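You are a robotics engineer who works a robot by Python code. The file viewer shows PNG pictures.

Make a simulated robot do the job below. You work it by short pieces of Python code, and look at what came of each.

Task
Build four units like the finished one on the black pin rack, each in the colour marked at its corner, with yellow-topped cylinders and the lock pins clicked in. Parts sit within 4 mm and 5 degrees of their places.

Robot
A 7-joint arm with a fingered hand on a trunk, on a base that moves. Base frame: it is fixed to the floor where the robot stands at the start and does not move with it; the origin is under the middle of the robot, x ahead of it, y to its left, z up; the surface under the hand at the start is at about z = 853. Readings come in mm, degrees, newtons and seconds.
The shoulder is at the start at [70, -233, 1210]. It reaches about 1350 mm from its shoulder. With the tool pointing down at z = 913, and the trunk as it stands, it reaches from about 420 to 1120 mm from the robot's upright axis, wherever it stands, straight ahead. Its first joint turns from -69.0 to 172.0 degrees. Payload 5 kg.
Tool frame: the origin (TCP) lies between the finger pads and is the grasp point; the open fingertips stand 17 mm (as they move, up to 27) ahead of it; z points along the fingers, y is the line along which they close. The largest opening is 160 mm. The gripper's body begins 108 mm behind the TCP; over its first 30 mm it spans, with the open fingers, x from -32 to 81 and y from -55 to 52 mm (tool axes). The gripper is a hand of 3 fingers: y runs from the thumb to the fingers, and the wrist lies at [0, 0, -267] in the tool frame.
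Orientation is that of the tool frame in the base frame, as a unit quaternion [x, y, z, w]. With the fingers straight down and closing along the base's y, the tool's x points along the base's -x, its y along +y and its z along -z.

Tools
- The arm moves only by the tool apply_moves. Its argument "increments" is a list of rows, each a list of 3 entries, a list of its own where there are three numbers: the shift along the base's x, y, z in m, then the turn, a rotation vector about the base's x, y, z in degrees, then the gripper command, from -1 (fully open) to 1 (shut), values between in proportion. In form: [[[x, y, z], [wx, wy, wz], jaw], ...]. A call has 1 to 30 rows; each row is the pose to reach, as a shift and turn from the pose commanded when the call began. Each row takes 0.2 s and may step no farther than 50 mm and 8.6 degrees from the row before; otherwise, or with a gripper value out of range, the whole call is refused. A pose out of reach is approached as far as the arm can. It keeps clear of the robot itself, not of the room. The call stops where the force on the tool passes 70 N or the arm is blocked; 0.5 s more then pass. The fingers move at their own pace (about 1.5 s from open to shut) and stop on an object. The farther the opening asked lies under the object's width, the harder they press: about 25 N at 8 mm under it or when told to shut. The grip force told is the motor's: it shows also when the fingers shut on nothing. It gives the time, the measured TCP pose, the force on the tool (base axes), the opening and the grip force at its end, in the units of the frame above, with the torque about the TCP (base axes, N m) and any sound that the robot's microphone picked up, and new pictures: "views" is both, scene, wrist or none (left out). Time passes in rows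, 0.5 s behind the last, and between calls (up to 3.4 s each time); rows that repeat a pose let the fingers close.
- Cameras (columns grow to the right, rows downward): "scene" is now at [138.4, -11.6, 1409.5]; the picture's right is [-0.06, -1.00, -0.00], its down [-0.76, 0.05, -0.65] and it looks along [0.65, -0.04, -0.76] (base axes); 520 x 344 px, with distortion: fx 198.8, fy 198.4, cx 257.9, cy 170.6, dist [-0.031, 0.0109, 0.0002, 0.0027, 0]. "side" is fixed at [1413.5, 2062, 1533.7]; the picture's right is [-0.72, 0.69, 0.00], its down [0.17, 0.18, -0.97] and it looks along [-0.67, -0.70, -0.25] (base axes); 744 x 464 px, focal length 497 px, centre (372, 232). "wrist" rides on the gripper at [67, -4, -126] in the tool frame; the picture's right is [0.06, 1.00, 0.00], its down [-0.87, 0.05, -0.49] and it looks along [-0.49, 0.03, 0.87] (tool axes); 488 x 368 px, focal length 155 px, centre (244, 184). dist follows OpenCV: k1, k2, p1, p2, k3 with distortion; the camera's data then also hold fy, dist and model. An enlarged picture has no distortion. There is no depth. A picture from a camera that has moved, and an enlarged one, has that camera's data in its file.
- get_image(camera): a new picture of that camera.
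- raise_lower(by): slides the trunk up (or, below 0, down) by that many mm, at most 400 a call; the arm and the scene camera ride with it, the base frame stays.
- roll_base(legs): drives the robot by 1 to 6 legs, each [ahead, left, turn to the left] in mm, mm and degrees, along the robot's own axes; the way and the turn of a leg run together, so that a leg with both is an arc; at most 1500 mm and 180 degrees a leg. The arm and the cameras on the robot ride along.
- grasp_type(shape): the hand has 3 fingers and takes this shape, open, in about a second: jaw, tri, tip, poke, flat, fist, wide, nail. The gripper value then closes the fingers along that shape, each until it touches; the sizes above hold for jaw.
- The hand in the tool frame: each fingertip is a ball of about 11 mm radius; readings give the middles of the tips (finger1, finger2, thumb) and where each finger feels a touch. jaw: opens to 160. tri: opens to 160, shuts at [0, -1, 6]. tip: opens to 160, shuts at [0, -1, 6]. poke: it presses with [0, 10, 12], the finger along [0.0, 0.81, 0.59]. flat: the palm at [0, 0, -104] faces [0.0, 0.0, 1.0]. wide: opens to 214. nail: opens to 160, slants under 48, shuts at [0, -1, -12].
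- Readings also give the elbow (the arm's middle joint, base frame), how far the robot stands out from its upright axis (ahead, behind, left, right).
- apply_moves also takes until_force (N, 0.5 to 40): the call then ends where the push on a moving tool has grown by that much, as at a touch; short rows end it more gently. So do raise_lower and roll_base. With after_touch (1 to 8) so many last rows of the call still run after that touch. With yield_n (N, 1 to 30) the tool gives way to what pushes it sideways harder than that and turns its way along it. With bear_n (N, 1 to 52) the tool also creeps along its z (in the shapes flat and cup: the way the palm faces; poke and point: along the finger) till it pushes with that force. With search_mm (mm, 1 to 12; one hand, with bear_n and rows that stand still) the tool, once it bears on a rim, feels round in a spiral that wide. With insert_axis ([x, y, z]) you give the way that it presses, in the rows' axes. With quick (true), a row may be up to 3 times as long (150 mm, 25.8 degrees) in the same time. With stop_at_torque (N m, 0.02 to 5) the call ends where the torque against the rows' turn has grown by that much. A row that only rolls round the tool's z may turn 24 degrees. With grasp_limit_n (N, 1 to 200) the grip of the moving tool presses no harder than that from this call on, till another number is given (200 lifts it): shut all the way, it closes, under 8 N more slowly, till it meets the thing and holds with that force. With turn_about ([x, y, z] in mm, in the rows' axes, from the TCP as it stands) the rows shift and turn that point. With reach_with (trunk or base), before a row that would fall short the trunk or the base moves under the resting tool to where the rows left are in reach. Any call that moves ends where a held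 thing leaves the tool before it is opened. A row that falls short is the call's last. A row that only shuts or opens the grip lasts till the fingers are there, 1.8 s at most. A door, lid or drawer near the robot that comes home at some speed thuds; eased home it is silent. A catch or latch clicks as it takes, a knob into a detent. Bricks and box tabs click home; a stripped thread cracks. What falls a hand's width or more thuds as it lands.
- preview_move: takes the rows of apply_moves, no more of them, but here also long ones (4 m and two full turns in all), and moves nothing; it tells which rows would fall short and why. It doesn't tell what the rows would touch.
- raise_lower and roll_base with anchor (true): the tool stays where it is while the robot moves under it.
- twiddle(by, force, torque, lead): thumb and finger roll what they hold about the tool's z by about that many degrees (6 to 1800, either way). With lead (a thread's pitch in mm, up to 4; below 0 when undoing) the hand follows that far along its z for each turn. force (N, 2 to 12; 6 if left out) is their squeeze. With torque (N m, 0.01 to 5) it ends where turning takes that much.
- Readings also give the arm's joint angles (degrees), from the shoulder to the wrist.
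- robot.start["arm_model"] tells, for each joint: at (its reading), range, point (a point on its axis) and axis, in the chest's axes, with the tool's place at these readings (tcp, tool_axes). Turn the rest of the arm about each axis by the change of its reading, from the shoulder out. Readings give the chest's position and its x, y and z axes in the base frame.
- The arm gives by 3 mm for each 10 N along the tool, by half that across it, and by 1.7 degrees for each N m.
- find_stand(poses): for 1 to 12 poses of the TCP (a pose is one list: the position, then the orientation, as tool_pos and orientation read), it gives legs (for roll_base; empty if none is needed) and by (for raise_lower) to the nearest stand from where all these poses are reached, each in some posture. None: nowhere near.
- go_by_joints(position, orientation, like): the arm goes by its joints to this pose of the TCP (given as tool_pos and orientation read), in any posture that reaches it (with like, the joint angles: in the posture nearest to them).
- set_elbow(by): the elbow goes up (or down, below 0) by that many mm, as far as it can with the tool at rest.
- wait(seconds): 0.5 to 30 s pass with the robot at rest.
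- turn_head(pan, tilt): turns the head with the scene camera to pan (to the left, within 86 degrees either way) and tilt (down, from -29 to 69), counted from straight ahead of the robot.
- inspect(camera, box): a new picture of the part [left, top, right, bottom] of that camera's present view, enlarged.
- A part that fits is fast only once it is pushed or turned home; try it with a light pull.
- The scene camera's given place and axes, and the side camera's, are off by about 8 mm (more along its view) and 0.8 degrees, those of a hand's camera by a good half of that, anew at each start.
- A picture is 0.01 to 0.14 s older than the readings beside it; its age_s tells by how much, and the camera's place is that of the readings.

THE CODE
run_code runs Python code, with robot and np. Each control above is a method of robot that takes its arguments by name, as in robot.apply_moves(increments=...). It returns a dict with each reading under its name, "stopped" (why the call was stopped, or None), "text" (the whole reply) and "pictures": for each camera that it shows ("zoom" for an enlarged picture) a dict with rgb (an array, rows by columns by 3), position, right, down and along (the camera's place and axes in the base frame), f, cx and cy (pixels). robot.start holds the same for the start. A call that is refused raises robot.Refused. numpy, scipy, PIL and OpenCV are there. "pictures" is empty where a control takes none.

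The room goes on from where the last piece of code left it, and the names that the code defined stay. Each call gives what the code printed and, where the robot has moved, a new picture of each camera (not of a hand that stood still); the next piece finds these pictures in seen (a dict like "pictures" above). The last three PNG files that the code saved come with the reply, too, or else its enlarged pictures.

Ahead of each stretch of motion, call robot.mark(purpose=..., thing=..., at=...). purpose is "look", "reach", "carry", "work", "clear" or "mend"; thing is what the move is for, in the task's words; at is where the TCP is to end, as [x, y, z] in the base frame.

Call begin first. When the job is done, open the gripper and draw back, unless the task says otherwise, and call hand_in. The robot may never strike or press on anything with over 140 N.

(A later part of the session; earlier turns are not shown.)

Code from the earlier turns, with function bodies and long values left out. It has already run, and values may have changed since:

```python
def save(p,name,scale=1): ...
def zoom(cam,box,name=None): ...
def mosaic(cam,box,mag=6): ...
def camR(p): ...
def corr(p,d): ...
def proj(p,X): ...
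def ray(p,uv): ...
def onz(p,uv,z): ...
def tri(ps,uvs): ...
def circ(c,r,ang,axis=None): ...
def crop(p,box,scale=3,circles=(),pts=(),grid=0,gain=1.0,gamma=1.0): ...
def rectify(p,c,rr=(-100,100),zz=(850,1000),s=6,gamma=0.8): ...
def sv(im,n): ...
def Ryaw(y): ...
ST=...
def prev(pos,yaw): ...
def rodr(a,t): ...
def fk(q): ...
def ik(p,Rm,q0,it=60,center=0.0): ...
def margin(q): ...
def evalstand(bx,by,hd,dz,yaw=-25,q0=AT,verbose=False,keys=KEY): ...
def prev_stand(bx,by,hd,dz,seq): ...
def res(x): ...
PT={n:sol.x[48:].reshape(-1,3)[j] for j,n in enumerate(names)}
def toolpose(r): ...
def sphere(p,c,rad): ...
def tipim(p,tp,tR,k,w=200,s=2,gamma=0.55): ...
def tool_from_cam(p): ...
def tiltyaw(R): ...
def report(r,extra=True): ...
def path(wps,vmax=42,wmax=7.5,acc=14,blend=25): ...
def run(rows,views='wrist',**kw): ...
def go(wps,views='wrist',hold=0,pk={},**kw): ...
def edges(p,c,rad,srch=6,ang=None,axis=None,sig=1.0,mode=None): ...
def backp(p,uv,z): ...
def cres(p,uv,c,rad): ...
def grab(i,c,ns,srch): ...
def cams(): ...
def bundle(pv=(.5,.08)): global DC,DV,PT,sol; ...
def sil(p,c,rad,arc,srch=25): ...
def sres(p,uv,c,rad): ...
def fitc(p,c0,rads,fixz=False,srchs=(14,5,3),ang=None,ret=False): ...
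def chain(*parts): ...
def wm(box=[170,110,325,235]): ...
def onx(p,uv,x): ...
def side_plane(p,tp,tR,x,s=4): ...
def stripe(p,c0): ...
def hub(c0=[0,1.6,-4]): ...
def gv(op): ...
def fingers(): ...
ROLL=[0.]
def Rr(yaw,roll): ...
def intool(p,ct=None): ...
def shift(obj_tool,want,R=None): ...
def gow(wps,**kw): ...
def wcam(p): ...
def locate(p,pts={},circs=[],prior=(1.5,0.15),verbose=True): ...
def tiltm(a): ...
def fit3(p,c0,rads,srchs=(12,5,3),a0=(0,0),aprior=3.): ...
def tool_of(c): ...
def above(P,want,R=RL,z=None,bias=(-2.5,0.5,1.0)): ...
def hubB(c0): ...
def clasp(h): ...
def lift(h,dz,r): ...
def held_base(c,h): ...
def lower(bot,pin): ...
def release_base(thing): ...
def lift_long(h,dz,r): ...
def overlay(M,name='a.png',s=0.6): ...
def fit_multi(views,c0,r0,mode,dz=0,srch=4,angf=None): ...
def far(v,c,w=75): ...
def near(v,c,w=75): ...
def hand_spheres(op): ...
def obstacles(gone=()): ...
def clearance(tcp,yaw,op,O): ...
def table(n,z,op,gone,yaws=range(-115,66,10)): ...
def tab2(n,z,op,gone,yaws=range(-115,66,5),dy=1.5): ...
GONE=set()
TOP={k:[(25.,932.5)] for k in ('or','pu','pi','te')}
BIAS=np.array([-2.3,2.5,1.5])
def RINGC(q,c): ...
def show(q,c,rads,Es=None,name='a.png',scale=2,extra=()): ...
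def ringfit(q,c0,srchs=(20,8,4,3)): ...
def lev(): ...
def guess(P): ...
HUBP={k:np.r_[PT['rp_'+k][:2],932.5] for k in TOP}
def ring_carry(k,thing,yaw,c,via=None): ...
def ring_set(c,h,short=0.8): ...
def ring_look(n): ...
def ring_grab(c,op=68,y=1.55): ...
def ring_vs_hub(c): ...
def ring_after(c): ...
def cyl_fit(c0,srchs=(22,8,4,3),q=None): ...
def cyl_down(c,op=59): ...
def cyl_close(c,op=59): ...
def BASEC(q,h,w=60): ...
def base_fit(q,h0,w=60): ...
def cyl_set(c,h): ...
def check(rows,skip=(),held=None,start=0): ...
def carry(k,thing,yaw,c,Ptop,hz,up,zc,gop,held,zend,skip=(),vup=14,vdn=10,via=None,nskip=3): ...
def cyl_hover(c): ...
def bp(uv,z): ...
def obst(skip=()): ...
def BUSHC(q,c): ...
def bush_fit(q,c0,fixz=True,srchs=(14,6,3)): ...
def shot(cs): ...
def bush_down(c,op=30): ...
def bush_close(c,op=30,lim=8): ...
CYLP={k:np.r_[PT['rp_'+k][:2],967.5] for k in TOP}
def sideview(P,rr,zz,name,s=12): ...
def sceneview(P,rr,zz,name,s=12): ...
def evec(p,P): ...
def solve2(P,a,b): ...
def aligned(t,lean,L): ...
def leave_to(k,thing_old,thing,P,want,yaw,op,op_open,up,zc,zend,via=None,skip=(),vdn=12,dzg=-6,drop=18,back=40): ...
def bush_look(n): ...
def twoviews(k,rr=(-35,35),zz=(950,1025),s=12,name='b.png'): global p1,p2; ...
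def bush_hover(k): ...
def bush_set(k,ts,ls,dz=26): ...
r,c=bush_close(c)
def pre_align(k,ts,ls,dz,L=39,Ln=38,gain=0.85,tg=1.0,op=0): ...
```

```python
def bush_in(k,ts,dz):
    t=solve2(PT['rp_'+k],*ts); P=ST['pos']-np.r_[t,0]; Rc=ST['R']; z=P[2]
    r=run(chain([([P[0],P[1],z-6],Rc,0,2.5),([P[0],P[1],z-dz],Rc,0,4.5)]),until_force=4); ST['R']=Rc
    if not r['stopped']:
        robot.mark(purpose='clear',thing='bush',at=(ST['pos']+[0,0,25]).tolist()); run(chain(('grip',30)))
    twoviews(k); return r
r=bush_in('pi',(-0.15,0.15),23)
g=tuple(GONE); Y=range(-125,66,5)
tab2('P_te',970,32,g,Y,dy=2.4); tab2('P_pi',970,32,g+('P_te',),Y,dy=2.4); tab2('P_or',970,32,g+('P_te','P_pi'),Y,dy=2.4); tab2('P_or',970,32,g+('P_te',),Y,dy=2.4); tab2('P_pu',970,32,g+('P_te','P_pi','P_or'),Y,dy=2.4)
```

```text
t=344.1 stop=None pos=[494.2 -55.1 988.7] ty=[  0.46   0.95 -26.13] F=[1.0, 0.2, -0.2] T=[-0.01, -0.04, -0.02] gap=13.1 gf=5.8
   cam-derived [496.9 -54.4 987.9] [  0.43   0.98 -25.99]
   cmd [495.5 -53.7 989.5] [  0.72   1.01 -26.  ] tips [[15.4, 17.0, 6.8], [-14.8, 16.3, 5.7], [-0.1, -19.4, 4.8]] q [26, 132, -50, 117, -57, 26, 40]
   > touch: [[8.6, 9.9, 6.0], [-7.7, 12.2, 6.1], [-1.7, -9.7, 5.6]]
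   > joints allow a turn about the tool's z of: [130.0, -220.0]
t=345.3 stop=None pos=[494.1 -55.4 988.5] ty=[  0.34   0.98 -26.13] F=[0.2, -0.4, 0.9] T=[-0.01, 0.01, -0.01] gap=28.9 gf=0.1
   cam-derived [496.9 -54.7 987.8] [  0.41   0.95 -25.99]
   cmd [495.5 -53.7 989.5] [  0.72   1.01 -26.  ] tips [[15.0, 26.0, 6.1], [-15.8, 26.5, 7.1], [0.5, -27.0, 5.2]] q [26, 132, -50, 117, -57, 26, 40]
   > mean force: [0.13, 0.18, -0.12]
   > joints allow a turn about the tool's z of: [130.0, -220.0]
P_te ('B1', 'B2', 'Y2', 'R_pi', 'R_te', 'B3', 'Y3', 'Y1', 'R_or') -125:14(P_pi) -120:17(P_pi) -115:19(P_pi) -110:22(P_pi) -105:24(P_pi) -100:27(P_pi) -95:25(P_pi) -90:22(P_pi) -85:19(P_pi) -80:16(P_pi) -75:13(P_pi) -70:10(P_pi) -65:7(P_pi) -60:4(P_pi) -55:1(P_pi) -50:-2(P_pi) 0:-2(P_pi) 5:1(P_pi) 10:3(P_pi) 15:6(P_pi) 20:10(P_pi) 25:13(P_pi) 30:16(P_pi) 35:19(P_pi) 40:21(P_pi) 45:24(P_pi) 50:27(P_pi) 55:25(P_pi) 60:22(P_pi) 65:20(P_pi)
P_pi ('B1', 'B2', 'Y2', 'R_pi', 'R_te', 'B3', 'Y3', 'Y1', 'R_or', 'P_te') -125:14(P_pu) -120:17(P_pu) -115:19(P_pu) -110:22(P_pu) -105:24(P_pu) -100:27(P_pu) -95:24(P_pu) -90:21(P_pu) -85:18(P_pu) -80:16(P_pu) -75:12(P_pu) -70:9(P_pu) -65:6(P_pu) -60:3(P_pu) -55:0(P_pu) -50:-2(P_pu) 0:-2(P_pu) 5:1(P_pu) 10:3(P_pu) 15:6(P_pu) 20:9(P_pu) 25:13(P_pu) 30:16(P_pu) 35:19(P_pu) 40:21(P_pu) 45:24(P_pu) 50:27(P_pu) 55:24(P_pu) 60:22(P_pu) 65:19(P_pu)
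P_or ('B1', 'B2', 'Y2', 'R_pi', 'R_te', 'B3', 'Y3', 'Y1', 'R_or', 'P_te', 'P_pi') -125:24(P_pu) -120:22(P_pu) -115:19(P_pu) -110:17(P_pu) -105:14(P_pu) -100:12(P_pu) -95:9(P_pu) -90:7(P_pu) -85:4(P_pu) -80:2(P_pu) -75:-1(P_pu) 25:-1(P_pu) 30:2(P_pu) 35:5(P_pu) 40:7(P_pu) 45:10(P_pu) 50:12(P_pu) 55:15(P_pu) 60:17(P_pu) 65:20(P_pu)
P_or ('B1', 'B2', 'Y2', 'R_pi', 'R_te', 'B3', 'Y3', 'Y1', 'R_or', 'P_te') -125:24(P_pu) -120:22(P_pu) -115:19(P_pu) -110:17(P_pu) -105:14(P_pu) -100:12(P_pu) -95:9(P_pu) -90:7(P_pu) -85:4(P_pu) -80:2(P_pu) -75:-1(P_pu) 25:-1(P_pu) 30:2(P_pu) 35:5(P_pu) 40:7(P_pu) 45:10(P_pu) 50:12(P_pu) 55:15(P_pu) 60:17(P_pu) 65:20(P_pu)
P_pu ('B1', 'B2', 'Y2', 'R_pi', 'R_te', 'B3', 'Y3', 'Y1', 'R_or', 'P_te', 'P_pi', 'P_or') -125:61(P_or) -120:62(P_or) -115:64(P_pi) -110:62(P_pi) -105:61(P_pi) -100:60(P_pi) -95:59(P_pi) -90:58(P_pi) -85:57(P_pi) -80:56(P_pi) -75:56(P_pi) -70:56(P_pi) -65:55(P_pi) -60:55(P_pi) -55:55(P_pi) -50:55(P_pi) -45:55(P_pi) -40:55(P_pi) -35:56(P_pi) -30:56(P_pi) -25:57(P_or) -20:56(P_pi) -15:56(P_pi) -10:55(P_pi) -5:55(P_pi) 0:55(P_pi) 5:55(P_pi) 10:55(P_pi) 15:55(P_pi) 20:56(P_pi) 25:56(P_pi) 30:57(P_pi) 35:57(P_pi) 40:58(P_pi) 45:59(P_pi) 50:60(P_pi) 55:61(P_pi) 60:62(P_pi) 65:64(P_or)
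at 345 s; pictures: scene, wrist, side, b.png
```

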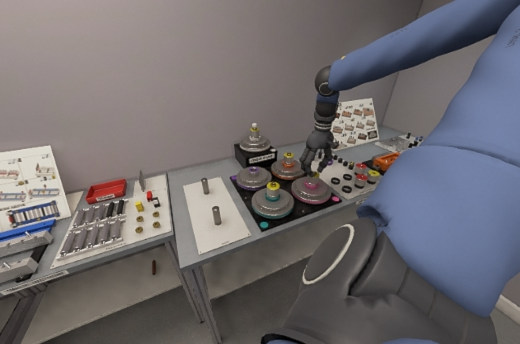

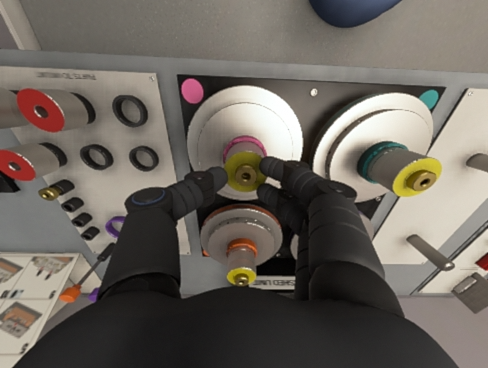

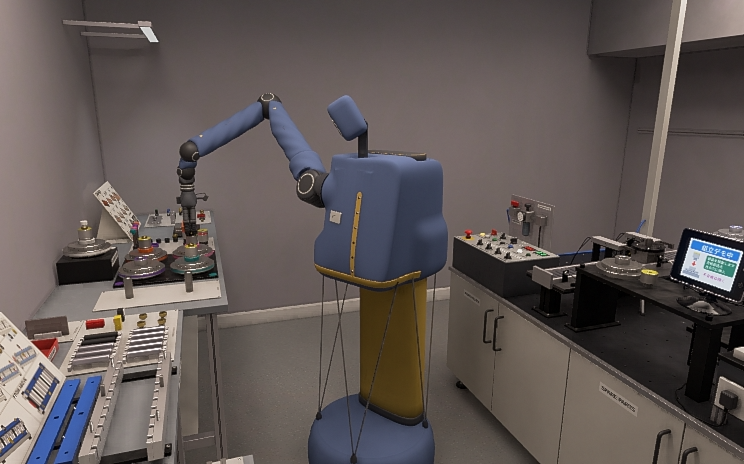

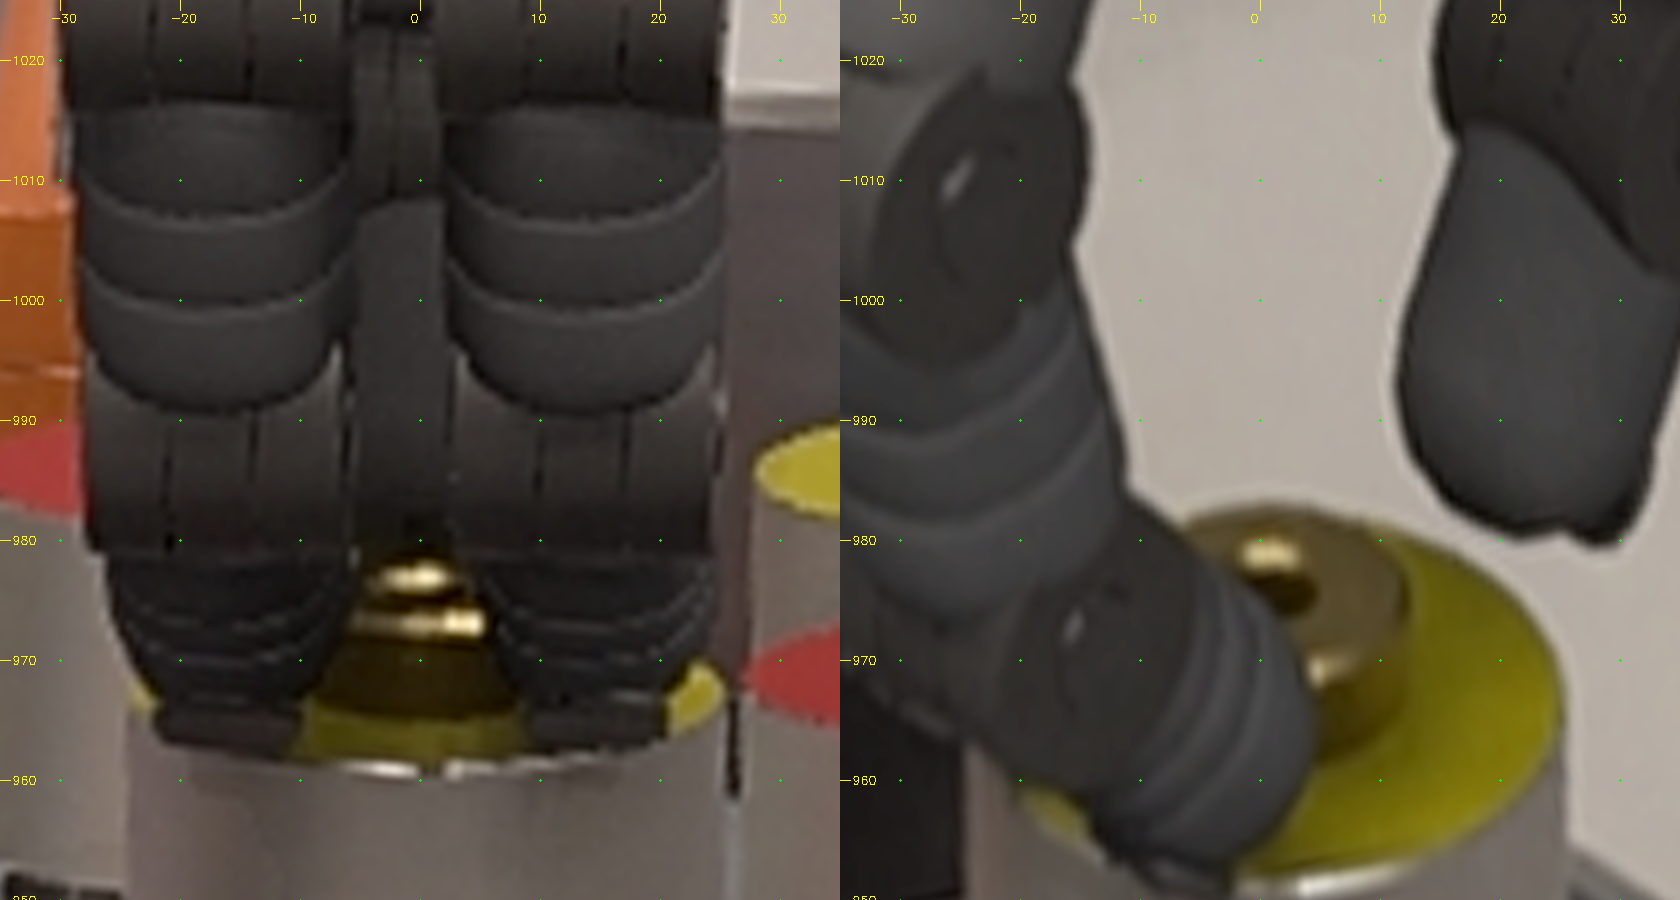

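```python
TOP['pi'].append((12,975.6))
g=tuple(GONE)
tab2('R_pu',873,66,g,np.arange(-38,-22,1.),dy=1.0)
tab2('R_pu',873,66,g,np.arange(-3,9,1.),dy=1.0)
tab2('Y4',901,58,g,np.arange(18,34,1.),dy=1.6)
tab2('Y4',904,57,g,np.arange(-76,-60,1.),dy=1.6)
```

```text
R_pu ('B1', 'B2', 'Y2', 'R_pi', 'R_te', 'B3', 'Y3', 'Y1', 'R_or') -38:2(B2) -37:2(B2) -36:3(B2) -35:3(B2) -34:3(B2) -33:4(B2) -32:4(B2) -31:5(B2) -30:4(B1) -29:4(B1) -28:3(B1) -27:3(B1) -26:2(B1) -25:2(B1) -24:1(B1) -23:1(B1)
R_pu ('B1', 'B2', 'Y2', 'R_pi', 'R_te', 'B3', 'Y3', 'Y1', 'R_or') -3:1(B1) -2:2(B1) -1:2(B1) 0:2(B1) 1:3(B1) 2:4(B1) 3:4(B1) 4:3(P_or) 5:2(P_or) 6:1(P_or) 7:-0(P_or) 8:-2(P_or)
Y4 ('B1', 'B2', 'Y2', 'R_pi', 'R_te', 'B3', 'Y3', 'Y1', 'R_or') 18:3(R2) 19:3(R2) 20:4(R2) 21:5(R2) 22:6(R2) 23:7(R2) 24:8(R2) 25:9(R2) 26:9(R2) 27:9(R1) 28:8(R1) 29:7(R1) 30:7(R1) 31:6(R1) 32:5(R1) 33:4(R1)
Y4 ('B1', 'B2', 'Y2', 'R_pi', 'R_te', 'B3', 'Y3', 'Y1', 'R_or') -76:-3(R1) -75:-3(R1) -74:-2(R1) -73:-1(R1) -72:-0(R1) -71:0(R1) -70:1(R1) -69:2(R1) -68:3(R1) -67:3(R2) -66:2(R2) -65:1(R2) -64:1(R2) -63:0(R2) -62:-1(R2) -61:-1(R2)
at 345 s; pictures: none, as the robot has not moved
```

```python
if leave_to('pi','bush','purple ring',PT['R_pu'],[0,1.0,32],-31,66,30,25,1018,975,dzg=4,drop=30): c=ring_look('R_pu')
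```

```text
rows 18 clear (np.float64(13.9), 'B2', 15, 'hand')
rows 18 clear (np.float64(13.9), 'B2', 15, 'hand')
t=348.8 stop=None pos=[ 557.1 -374.6  901.1] ty=[  0.12   0.44 -30.74] F=[-0.5, 0.1, 0.4] T=[0.02, -0.01, -0.04] gap=64.3 gf=0.0
   cam-derived [ 559.6 -375.3  901.9] [  0.27   0.42 -30.72]
   cmd [ 557.7 -374.2  903.2] [  0.41   0.69 -31.  ] tips [[15.1, 42.4, 6.7], [-15.5, 43.1, 6.7], [0.4, -45.3, 5.2]] q [-4, 113, -43, 64, -55, 41, 15]
   > mean force: [-0.33, -0.09, -0.29]
   > joints allow a turn about the tool's z of: [170.0, -280.0]
ring [-0.41  2.61 30.13] (np.float64(0.47), [52, 12, 33, 31])
at 349 s; pictures: scene, wrist, side, a.png
```

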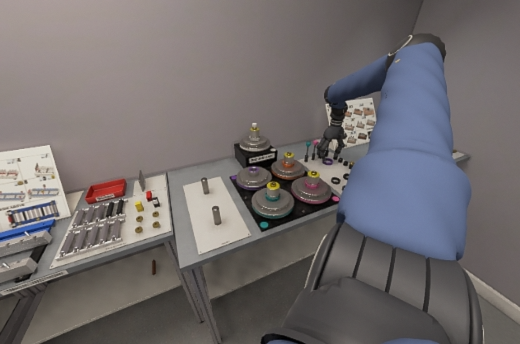

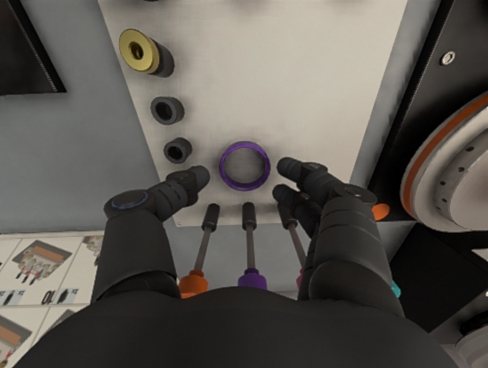

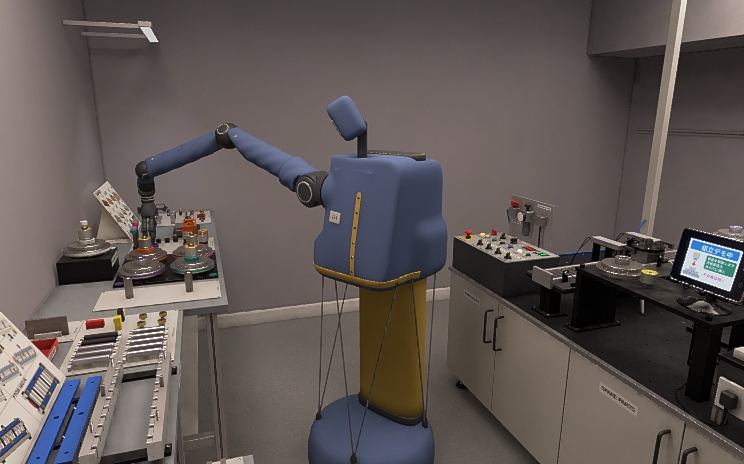

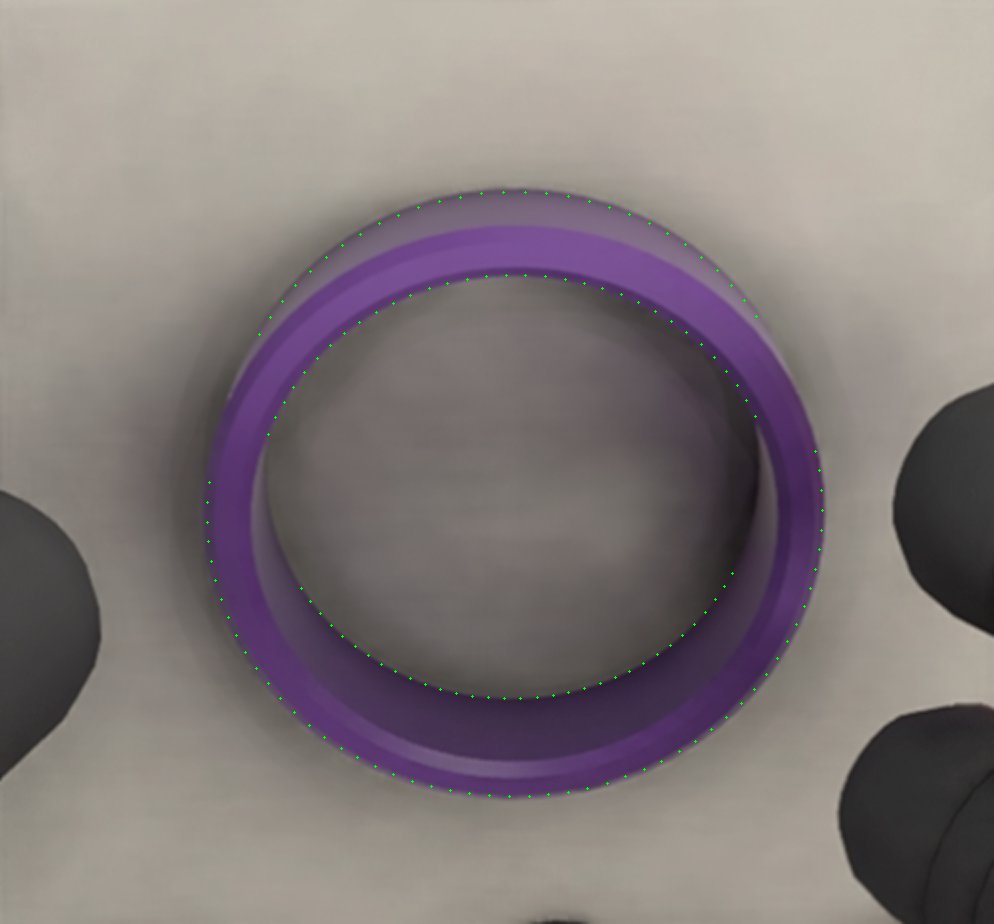

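```python
d=shift(c,[0.2,1.4,3.7]); P=ST['pos']+d; Rc=ST['R']
r=run(chain([(P+[0,0,17],Rc,66,5),(P+[0,0,4],Rc,66,5),(P,Rc,66,3)]),until_force=3); ST['R']=Rc
if not r['stopped']:
    r=run(chain(('grip',40)),grasp_limit_n=8)
q=shot([([0,1.45,3],40)]); c=ringfit(q,[0.4,1.6,3.]); show(q,c,RINGC(q,c))
```

```text
t=350.8 stop=None pos=[ 557.8 -374.   876.7] ty=[  0.12   0.44 -30.74] F=[0.9, -0.2, -0.3] T=[0.01, -0.02, 0.02] gap=64.3 gf=0.0
   cam-derived [ 560.6 -373.2  876.2] [  0.26   0.46 -30.76]
   cmd [ 558.8 -373.4  876.8] [  0.41   0.69 -31.  ] tips [[15.1, 42.4, 6.7], [-15.5, 43.1, 6.7], [0.4, -45.3, 5.2]] q [-4, 112, -43, 64, -55, 39, 16]
   > joints allow a turn about the tool's z of: [170.0, -270.0]
t=351.8 stop=None pos=[ 557.8 -374.   876.5] ty=[  0.12   0.44 -30.74] F=[0.3, 0.1, 1.0] T=[0.02, -0.04, 0.04] gap=51.5 gf=8.1
   cam-derived [ 560.6 -373.2  876. ] [  0.26   0.46 -30.76]
   cmd [ 558.8 -373.4  876.8] [  0.41   0.69 -31.  ] tips [[14.9, 35.6, 5.6], [-15.5, 35.5, 6.3], [-0.8, -36.6, 4.9]] q [-4, 112, -43, 64, -55, 39, 16]
   > mean force: [-0.05, 0.09, -0.02]
   > touch: [[11.4, 28.7, 5.9], [-11.0, 29.7, 5.6], [-0.3, -29.0, 5.2]]
   > joints allow a turn about the tool's z of: [170.0, -270.0]
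ring [0.14 1.25 3.33] (np.float64(0.48), [41, 11, 33, 30])
at 352 s; pictures: scene, wrist, side, a.png
```

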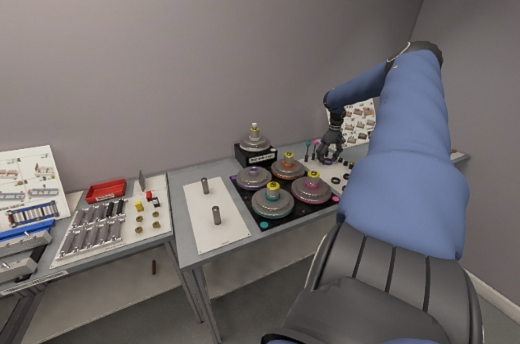

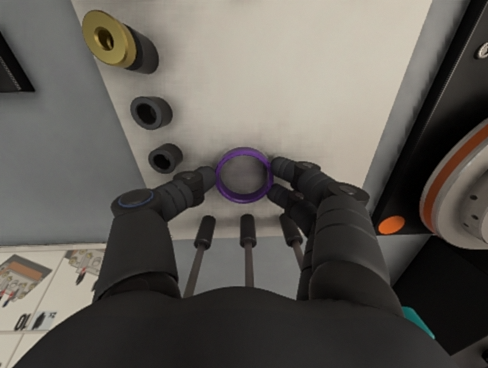

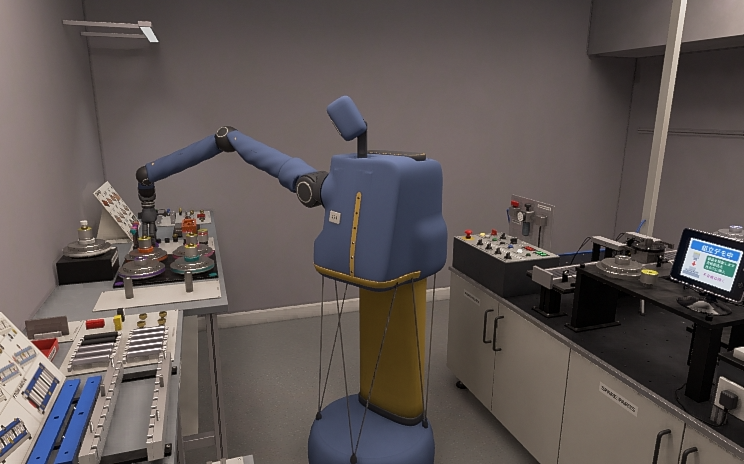

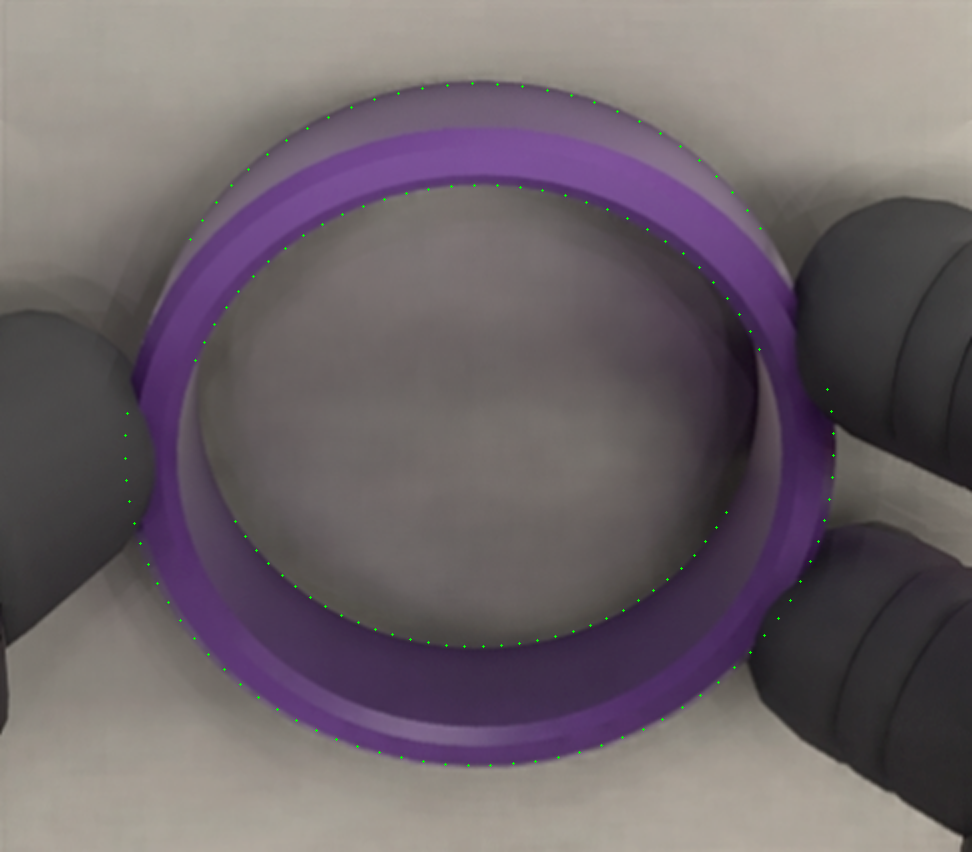

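```python
GONE.add('R_pu')
if carry('pu','purple ring',-31,c,HUBP['pu'],27,110,1018,40,(30,19,54),929.,skip=('rp_pu',),vup=20,vdn=14): q,c,h=ring_vs_hub(c)
```

```text
rows 25 clear (np.float64(8.0), 'u_pu', 22, 'part')
t=357.0 stop=None pos=[751.   43.2 962. ] ty=[  0.21   0.77 -30.74] F=[-0.5, -0.2, -0.1] T=[-0.01, -0.04, 0.01] gap=50.4 gf=8.2
   cam-derived [753.1  41.9 959.6] [  0.32   0.65 -30.75]
   cmd [752.2  41.2 961. ] [  0.41   0.69 -31.  ] tips [[14.9, 35.6, 5.6], [-15.5, 35.5, 6.3], [-0.8, -36.6, 4.9]] q [-14, 122, -6, 103, -61, 25, 59]
   > mean force: [0.07, -0.2, -0.5]
   > touch: [[10.7, 28.4, 6.9], [-11.2, 29.1, 6.5], [-0.6, -27.0, 5.4]]
   > joints allow a turn about the tool's z of: [120.0, -240.0]
ring [-0.02  1.57  3.82] (np.float64(0.53), [41, 22, 33, 33])
hub [-2.35  2.52 26.32] (np.float64(0.26), [40, 60])
hubB [-2.76  2.54 26.92] (np.float64(0.27), [40, 60, 40, 49])
at 357 s; pictures: scene, wrist, side, a.png
```

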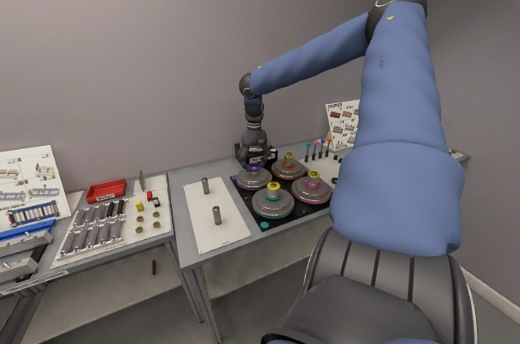

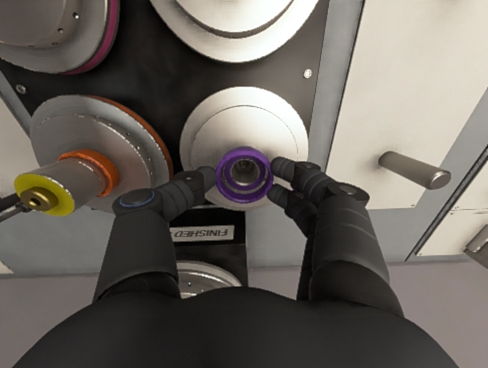

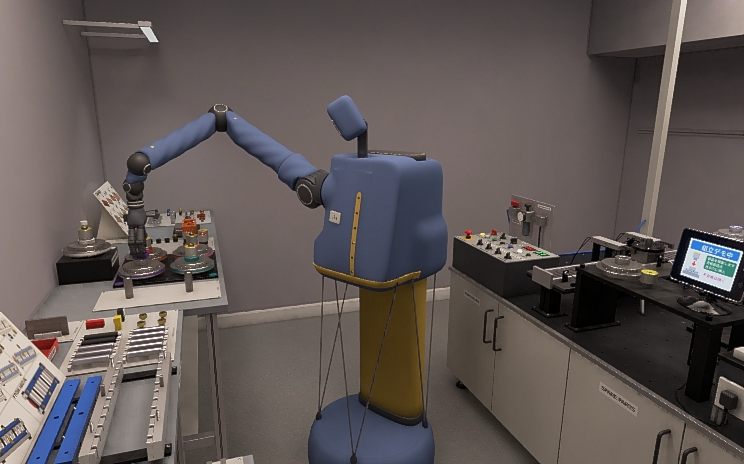

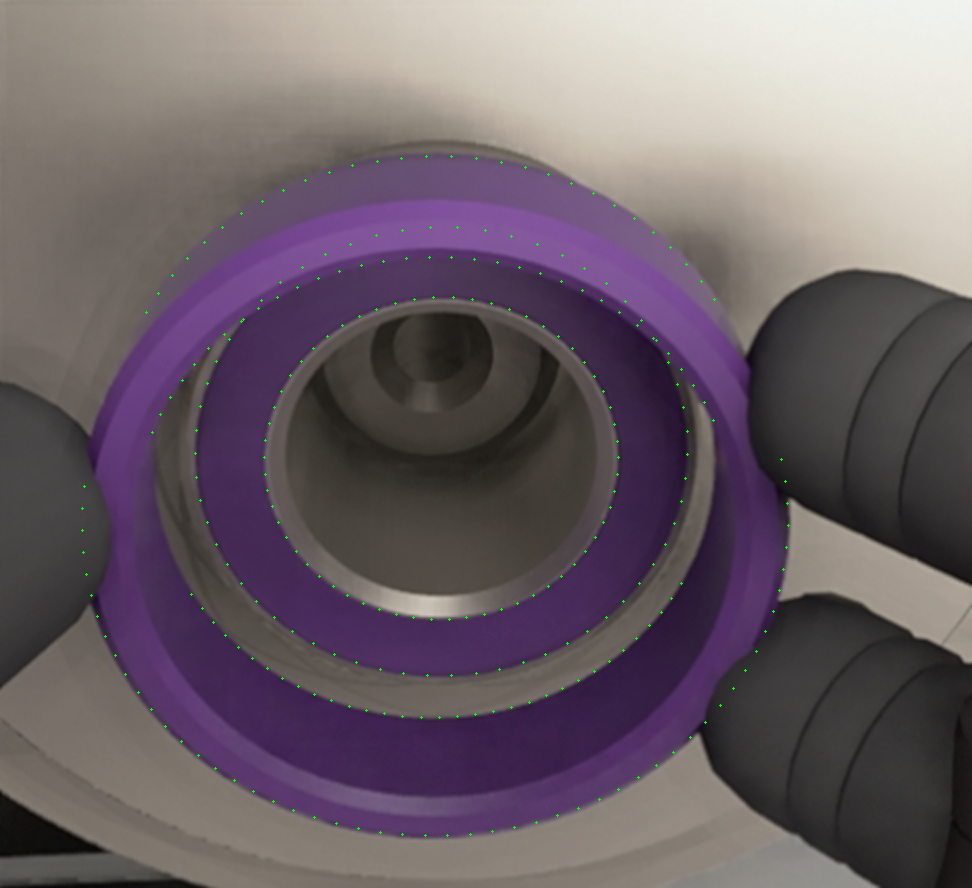

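```python
r=ring_set(c+[-0.2,0.1,0],h,short=1.2)
c,h=ring_after(c)
```

```text
t=359.2 stop=None pos=[754.4  41.8 930.4] ty=[  0.21   0.77 -30.85] F=[-0.8, 0.0, -0.6] T=[0.01, 0.01, 0.03] gap=50.4 gf=8.0
   cam-derived [756.5  41.3 930.1] [  0.24   0.61 -30.75]
   cmd [754.7  40.7 930.8] [  0.41   0.69 -31.  ] tips [[14.9, 35.6, 5.6], [-15.5, 35.5, 6.3], [-0.8, -36.6, 4.9]] q [-16, 120, -6, 103, -60, 23, 59]
   > touch: [[9.8, 27.8, 6.1], [-11.6, 28.8, 5.9], [0.0, -26.7, 4.8]]
   > joints allow a turn about the tool's z of: [120.0, -250.0]
z0 953.6 zf 930.8
ring [-0.15  1.57  4.2 ] (np.float64(0.34), [32, 16, 29, 2])
hub [-0.06  1.95 -3.8 ] (np.float64(0.26), [60, 60])
at 359 s; pictures: scene, wrist, side, a.png
```

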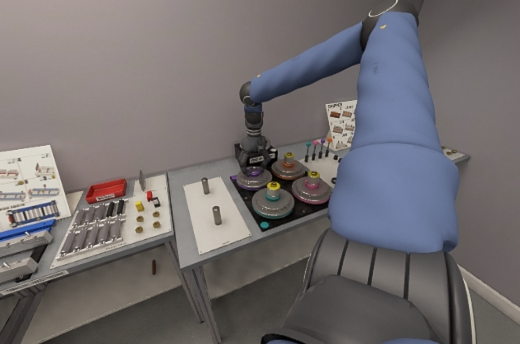

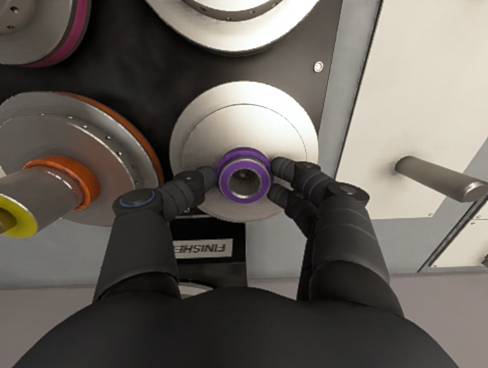

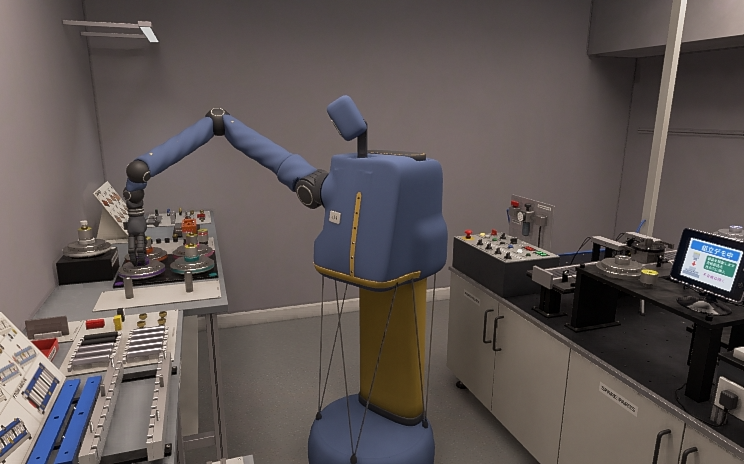

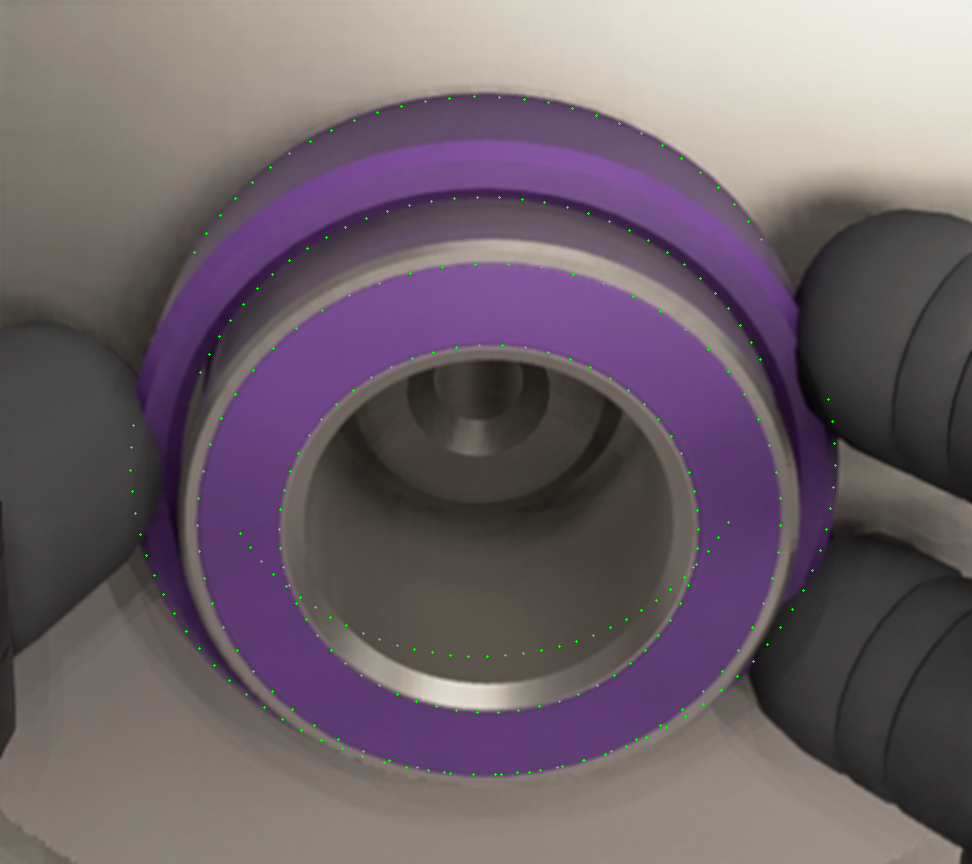

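```python
TOP['pu'].append((29.8,924.))
R=Rr(26,ROLL[0]); H=above(PT['Y4'],[0,1.65,-6],R=Ryaw(26),bias=BIAS)
w=np.degrees((R*ST['R'].inv()).as_rotvec())
pv=robot.preview_move(increments=[[[0,0,0.085],[0,0,0],0.],[((H-ST['pos']+[0,0,80])/1000).tolist(),w.tolist(),0.],[((H-ST['pos'])/1000).tolist(),w.tolist(),0.]])
print(pv['text'][:600])
```

```text
every row is in reach
fingertips at the last pose, as now bent (base frame): [[283.0, -309.0, 897.0], [309.0, -296.0, 897.0], [328.0, -368.0, 897.0]]
at 359 s; pictures: scene, wrist, side
```

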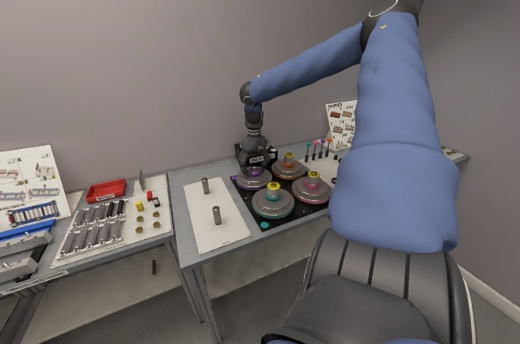

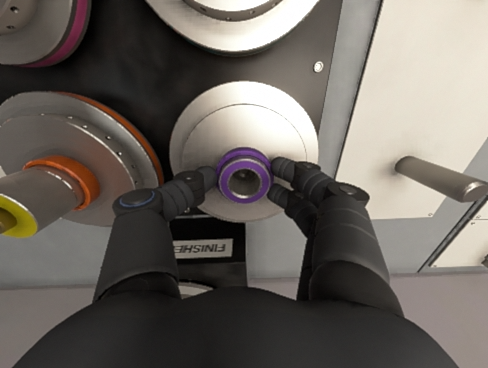

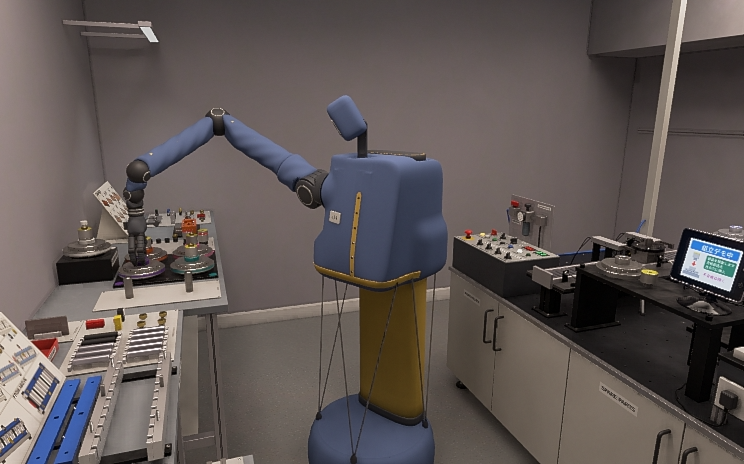

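```python
if leave_to('pu','purple ring','yellow-topped cylinder',PT['Y4'],[0,1.65,27],26,58,66,50,1020,990): c=cyl_fit(guess(PT['Y4']))
```

```text
rows 25 clear (np.float64(15.5), 'Y4', 22, 'hand')
rows 25 clear (np.float64(15.5), 'Y4', 22, 'hand')
t=360.4 stop=None pos=[754.3  42.  930.7] ty=[  0.21   0.77 -30.96] F=[0.0, -0.7, -1.0] T=[-0.01, 0.03, 0.03] gap=65.8 gf=0.0
   cmd [754.7  40.7 930.8] [  0.41   0.69 -31.  ] tips [[14.7, 42.6, 6.5], [-14.9, 42.9, 7.0], [0.0, -45.2, 5.9]] q [-16, 120, -6, 103, -60, 23, 59]
   > mean force: [0.22, -0.1, -0.27]
   > joints allow a turn about the tool's z of: [120.0, -250.0]
t=366.1 stop=None pos=[ 312.5 -335.1  935.6] ty=[-0.38  0.62 26.24] F=[0.5, 0.3, 0.1] T=[-0.01, 0.0, -0.02] gap=57.8 gf=0.1
   cam-derived [ 313.3 -332.8  934.7] [-0.28  0.56 26.28]
   cmd [ 312.6 -335.   935.9] [-0.35  0.72 26.  ] tips [[15.5, 39.7, 6.8], [-14.8, 39.6, 7.0], [0.0, -41.6, 4.7]] q [21, 130, -80, 88, -39, 38, -39]
   > mean force: [-0.13, 0.42, 0.16]
   > joints allow a turn about the tool's z of: [230.0, -190.0]
cyl [-1.71  0.1  26.38] (np.float64(0.01), [60, 60])
at 366 s; pictures: scene, wrist, side, a.png
```

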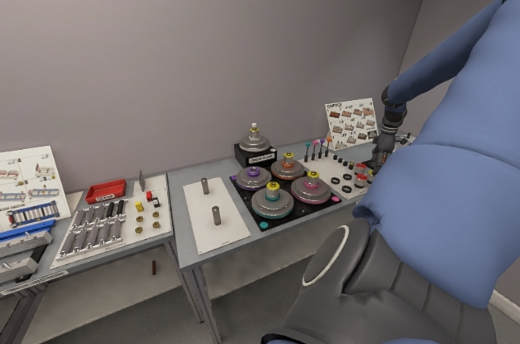

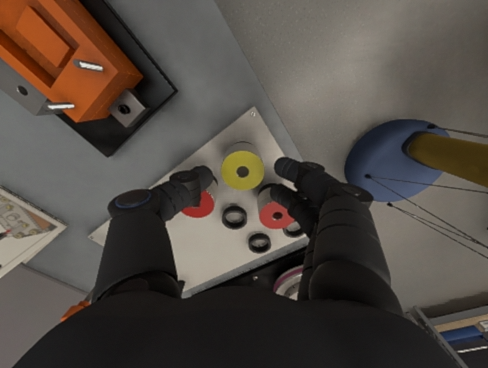

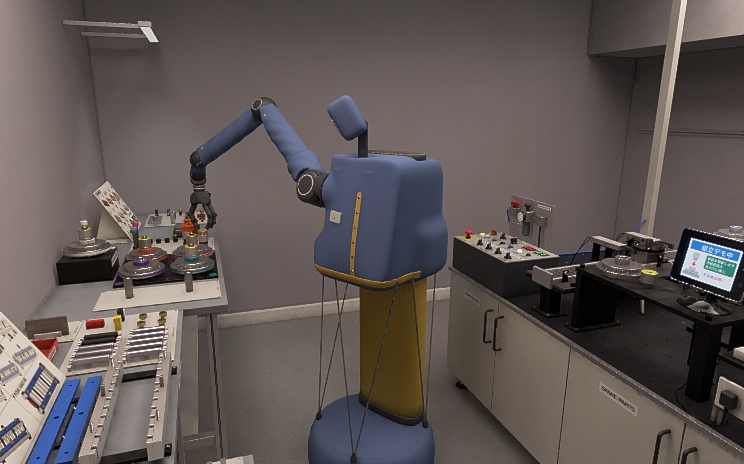

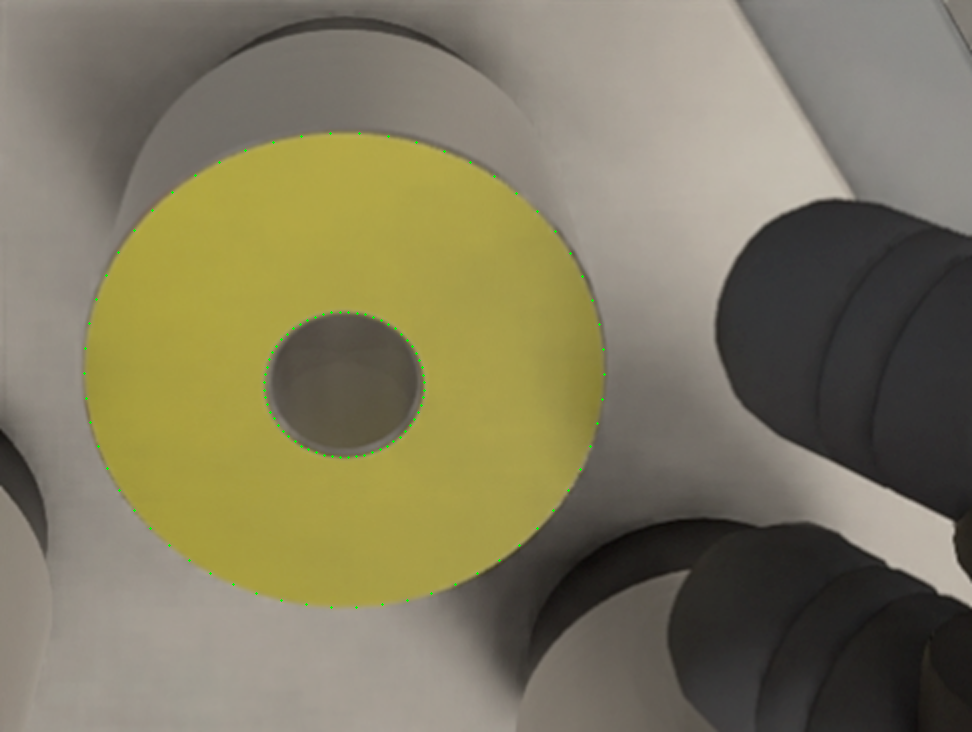

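```python
c=cyl_down(c+[0.3,0.4,0],op=58)
r,c=cyl_close(c,op=58)
if 38<r['finger_gap']<45.5 and r['grasp_force']>15:
    GONE.add('Y4')
    if carry('pu','yellow-topped cylinder',-26,c,HUBP['pu'],56,70,1022,30,(25,48,42),961.,skip=('Y4',)): c,h=cyl_hover(c)
```

```text
t=367.3 stop=None pos=[ 312.9 -334.2  901.4] ty=[-0.27  0.64 26.24] F=[-0.6, 0.7, 0.0] T=[0.0, 0.0, 0.02] gap=57.8 gf=0.0
   cam-derived [ 315.3 -334.5  900.9] [-0.3   0.6  26.26]
   cmd [ 314.5 -335.4  903.1] [-0.35  0.72 26.  ] tips [[15.5, 39.7, 6.8], [-14.8, 39.6, 7.0], [0.0, -41.6, 4.7]] q [22, 128, -81, 88, -38, 36, -38]
   > joints allow a turn about the tool's z of: [230.0, -190.0]
cyl [-0.71  1.09 -7.6 ] (np.float64(0.01), [60, 60])
t=368.5 stop=None pos=[ 313.1 -334.8  901.6] ty=[-0.38  0.62 26.24] F=[-0.6, 0.7, 0.4] T=[0.0, 0.01, -0.02] gap=42.1 gf=19.7
   cam-derived [ 315.9 -333.4  901.7] [-0.31  0.64 26.35]
   cmd [ 315.5 -335.6  903.1] [-0.35  0.72 26.  ] tips [[15.2, 31.8, 6.1], [-15.1, 31.3, 6.3], [0.2, -30.8, 3.4]] q [22, 128, -81, 88, -38, 36, -38]
   > touch: [[10.6, 25.4, 5.1], [-11.4, 25.0, 6.1], [0.3, -22.3, 4.3]]
   > joints allow a turn about the tool's z of: [230.0, -190.0]
cyl [ 0.12  2.41 -7.56] (np.float64(0.0), [60, 60])
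rows 26 clear (np.float64(8.0), 'u_pu', 23, 'part')
t=374.4 stop=None pos=[751.4  40.7 988.9] ty=[  0.09   0.92 -25.65] F=[-0.2, 0.5, -2.4] T=[0.0, 0.03, -0.02] gap=42.1 gf=19.7
   cam-derived [752.3  40.4 989. ] [  0.05   0.92 -25.62]
   cmd [751.8  40.1 990. ] [  0.35   0.72 -26.  ] tips [[15.2, 31.8, 6.1], [-15.1, 31.3, 6.3], [0.2, -30.8, 3.4]] q [-12, 124, -7, 102, -61, 28, 53]
   > mean force: [0.23, 0.02, -2.06]
   > touch: [[11.4, 24.7, 6.0], [-10.9, 25.0, 5.8], [-0.8, -22.9, 3.6]]
   > joints allow a turn about the tool's z of: [120.0, -240.0]
cyl [-0.14  2.33 -7.38] (np.float64(0.24), [60, 60])
base [-2.15  4.19 55.28] (np.float64(0.25), [28, 51, 47])
at 374 s; pictures: scene, wrist, side, a.png
```

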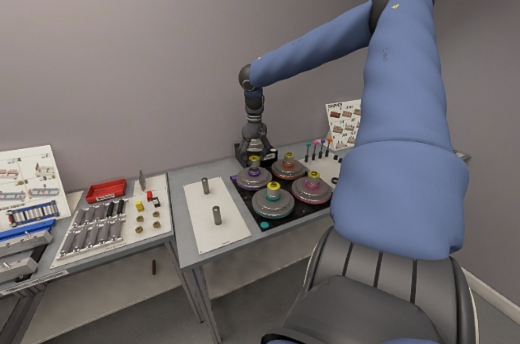

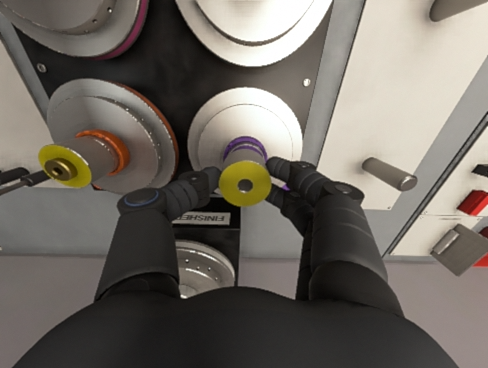

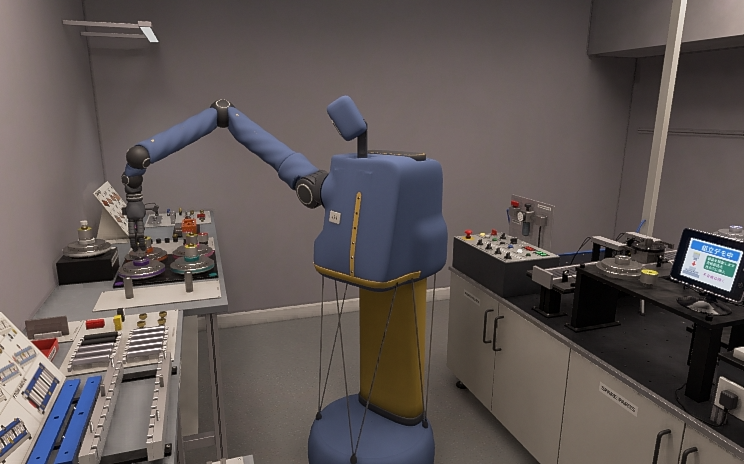

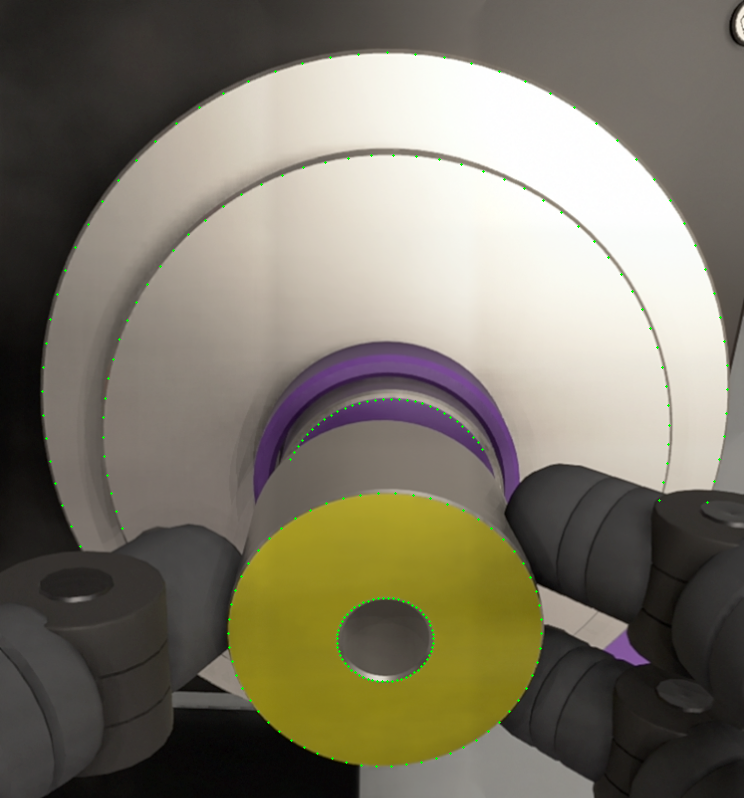

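```python
r,c,h=cyl_set(c,h+[0.2,-0.1,0])
```

```text
t=376.7 stop=None pos=[753.1  41.1 961.2] ty=[  0.09   0.92 -25.65] F=[0.1, -0.1, 0.8] T=[0.02, -0.05, -0.02] gap=42.1 gf=19.6
   cam-derived [753.7  39.6 962. ] [  0.09   0.94 -25.64]
   cmd [754.1  40.7 961.3] [  0.35   0.72 -26.  ] tips [[15.2, 31.8, 6.1], [-15.1, 31.3, 6.3], [0.2, -30.8, 3.4]] q [-14, 122, -7, 103, -60, 26, 54]
   > touch: [[11.4, 24.7, 5.6], [-10.6, 25.0, 6.0], [-0.9, -23.0, 3.7]]
   > joints allow a turn about the tool's z of: [120.0, -240.0]
z0 979.3 zf 962.3
cyl [ 0.01  2.32 -7.57] (np.float64(0.01), [60, 60])
base [-0.79  2.83 27.44] (np.float64(0.26), [48, 41]) gap [-0.8   0.51  0.01]
at 377 s; pictures: scene, wrist, side, a.png
```

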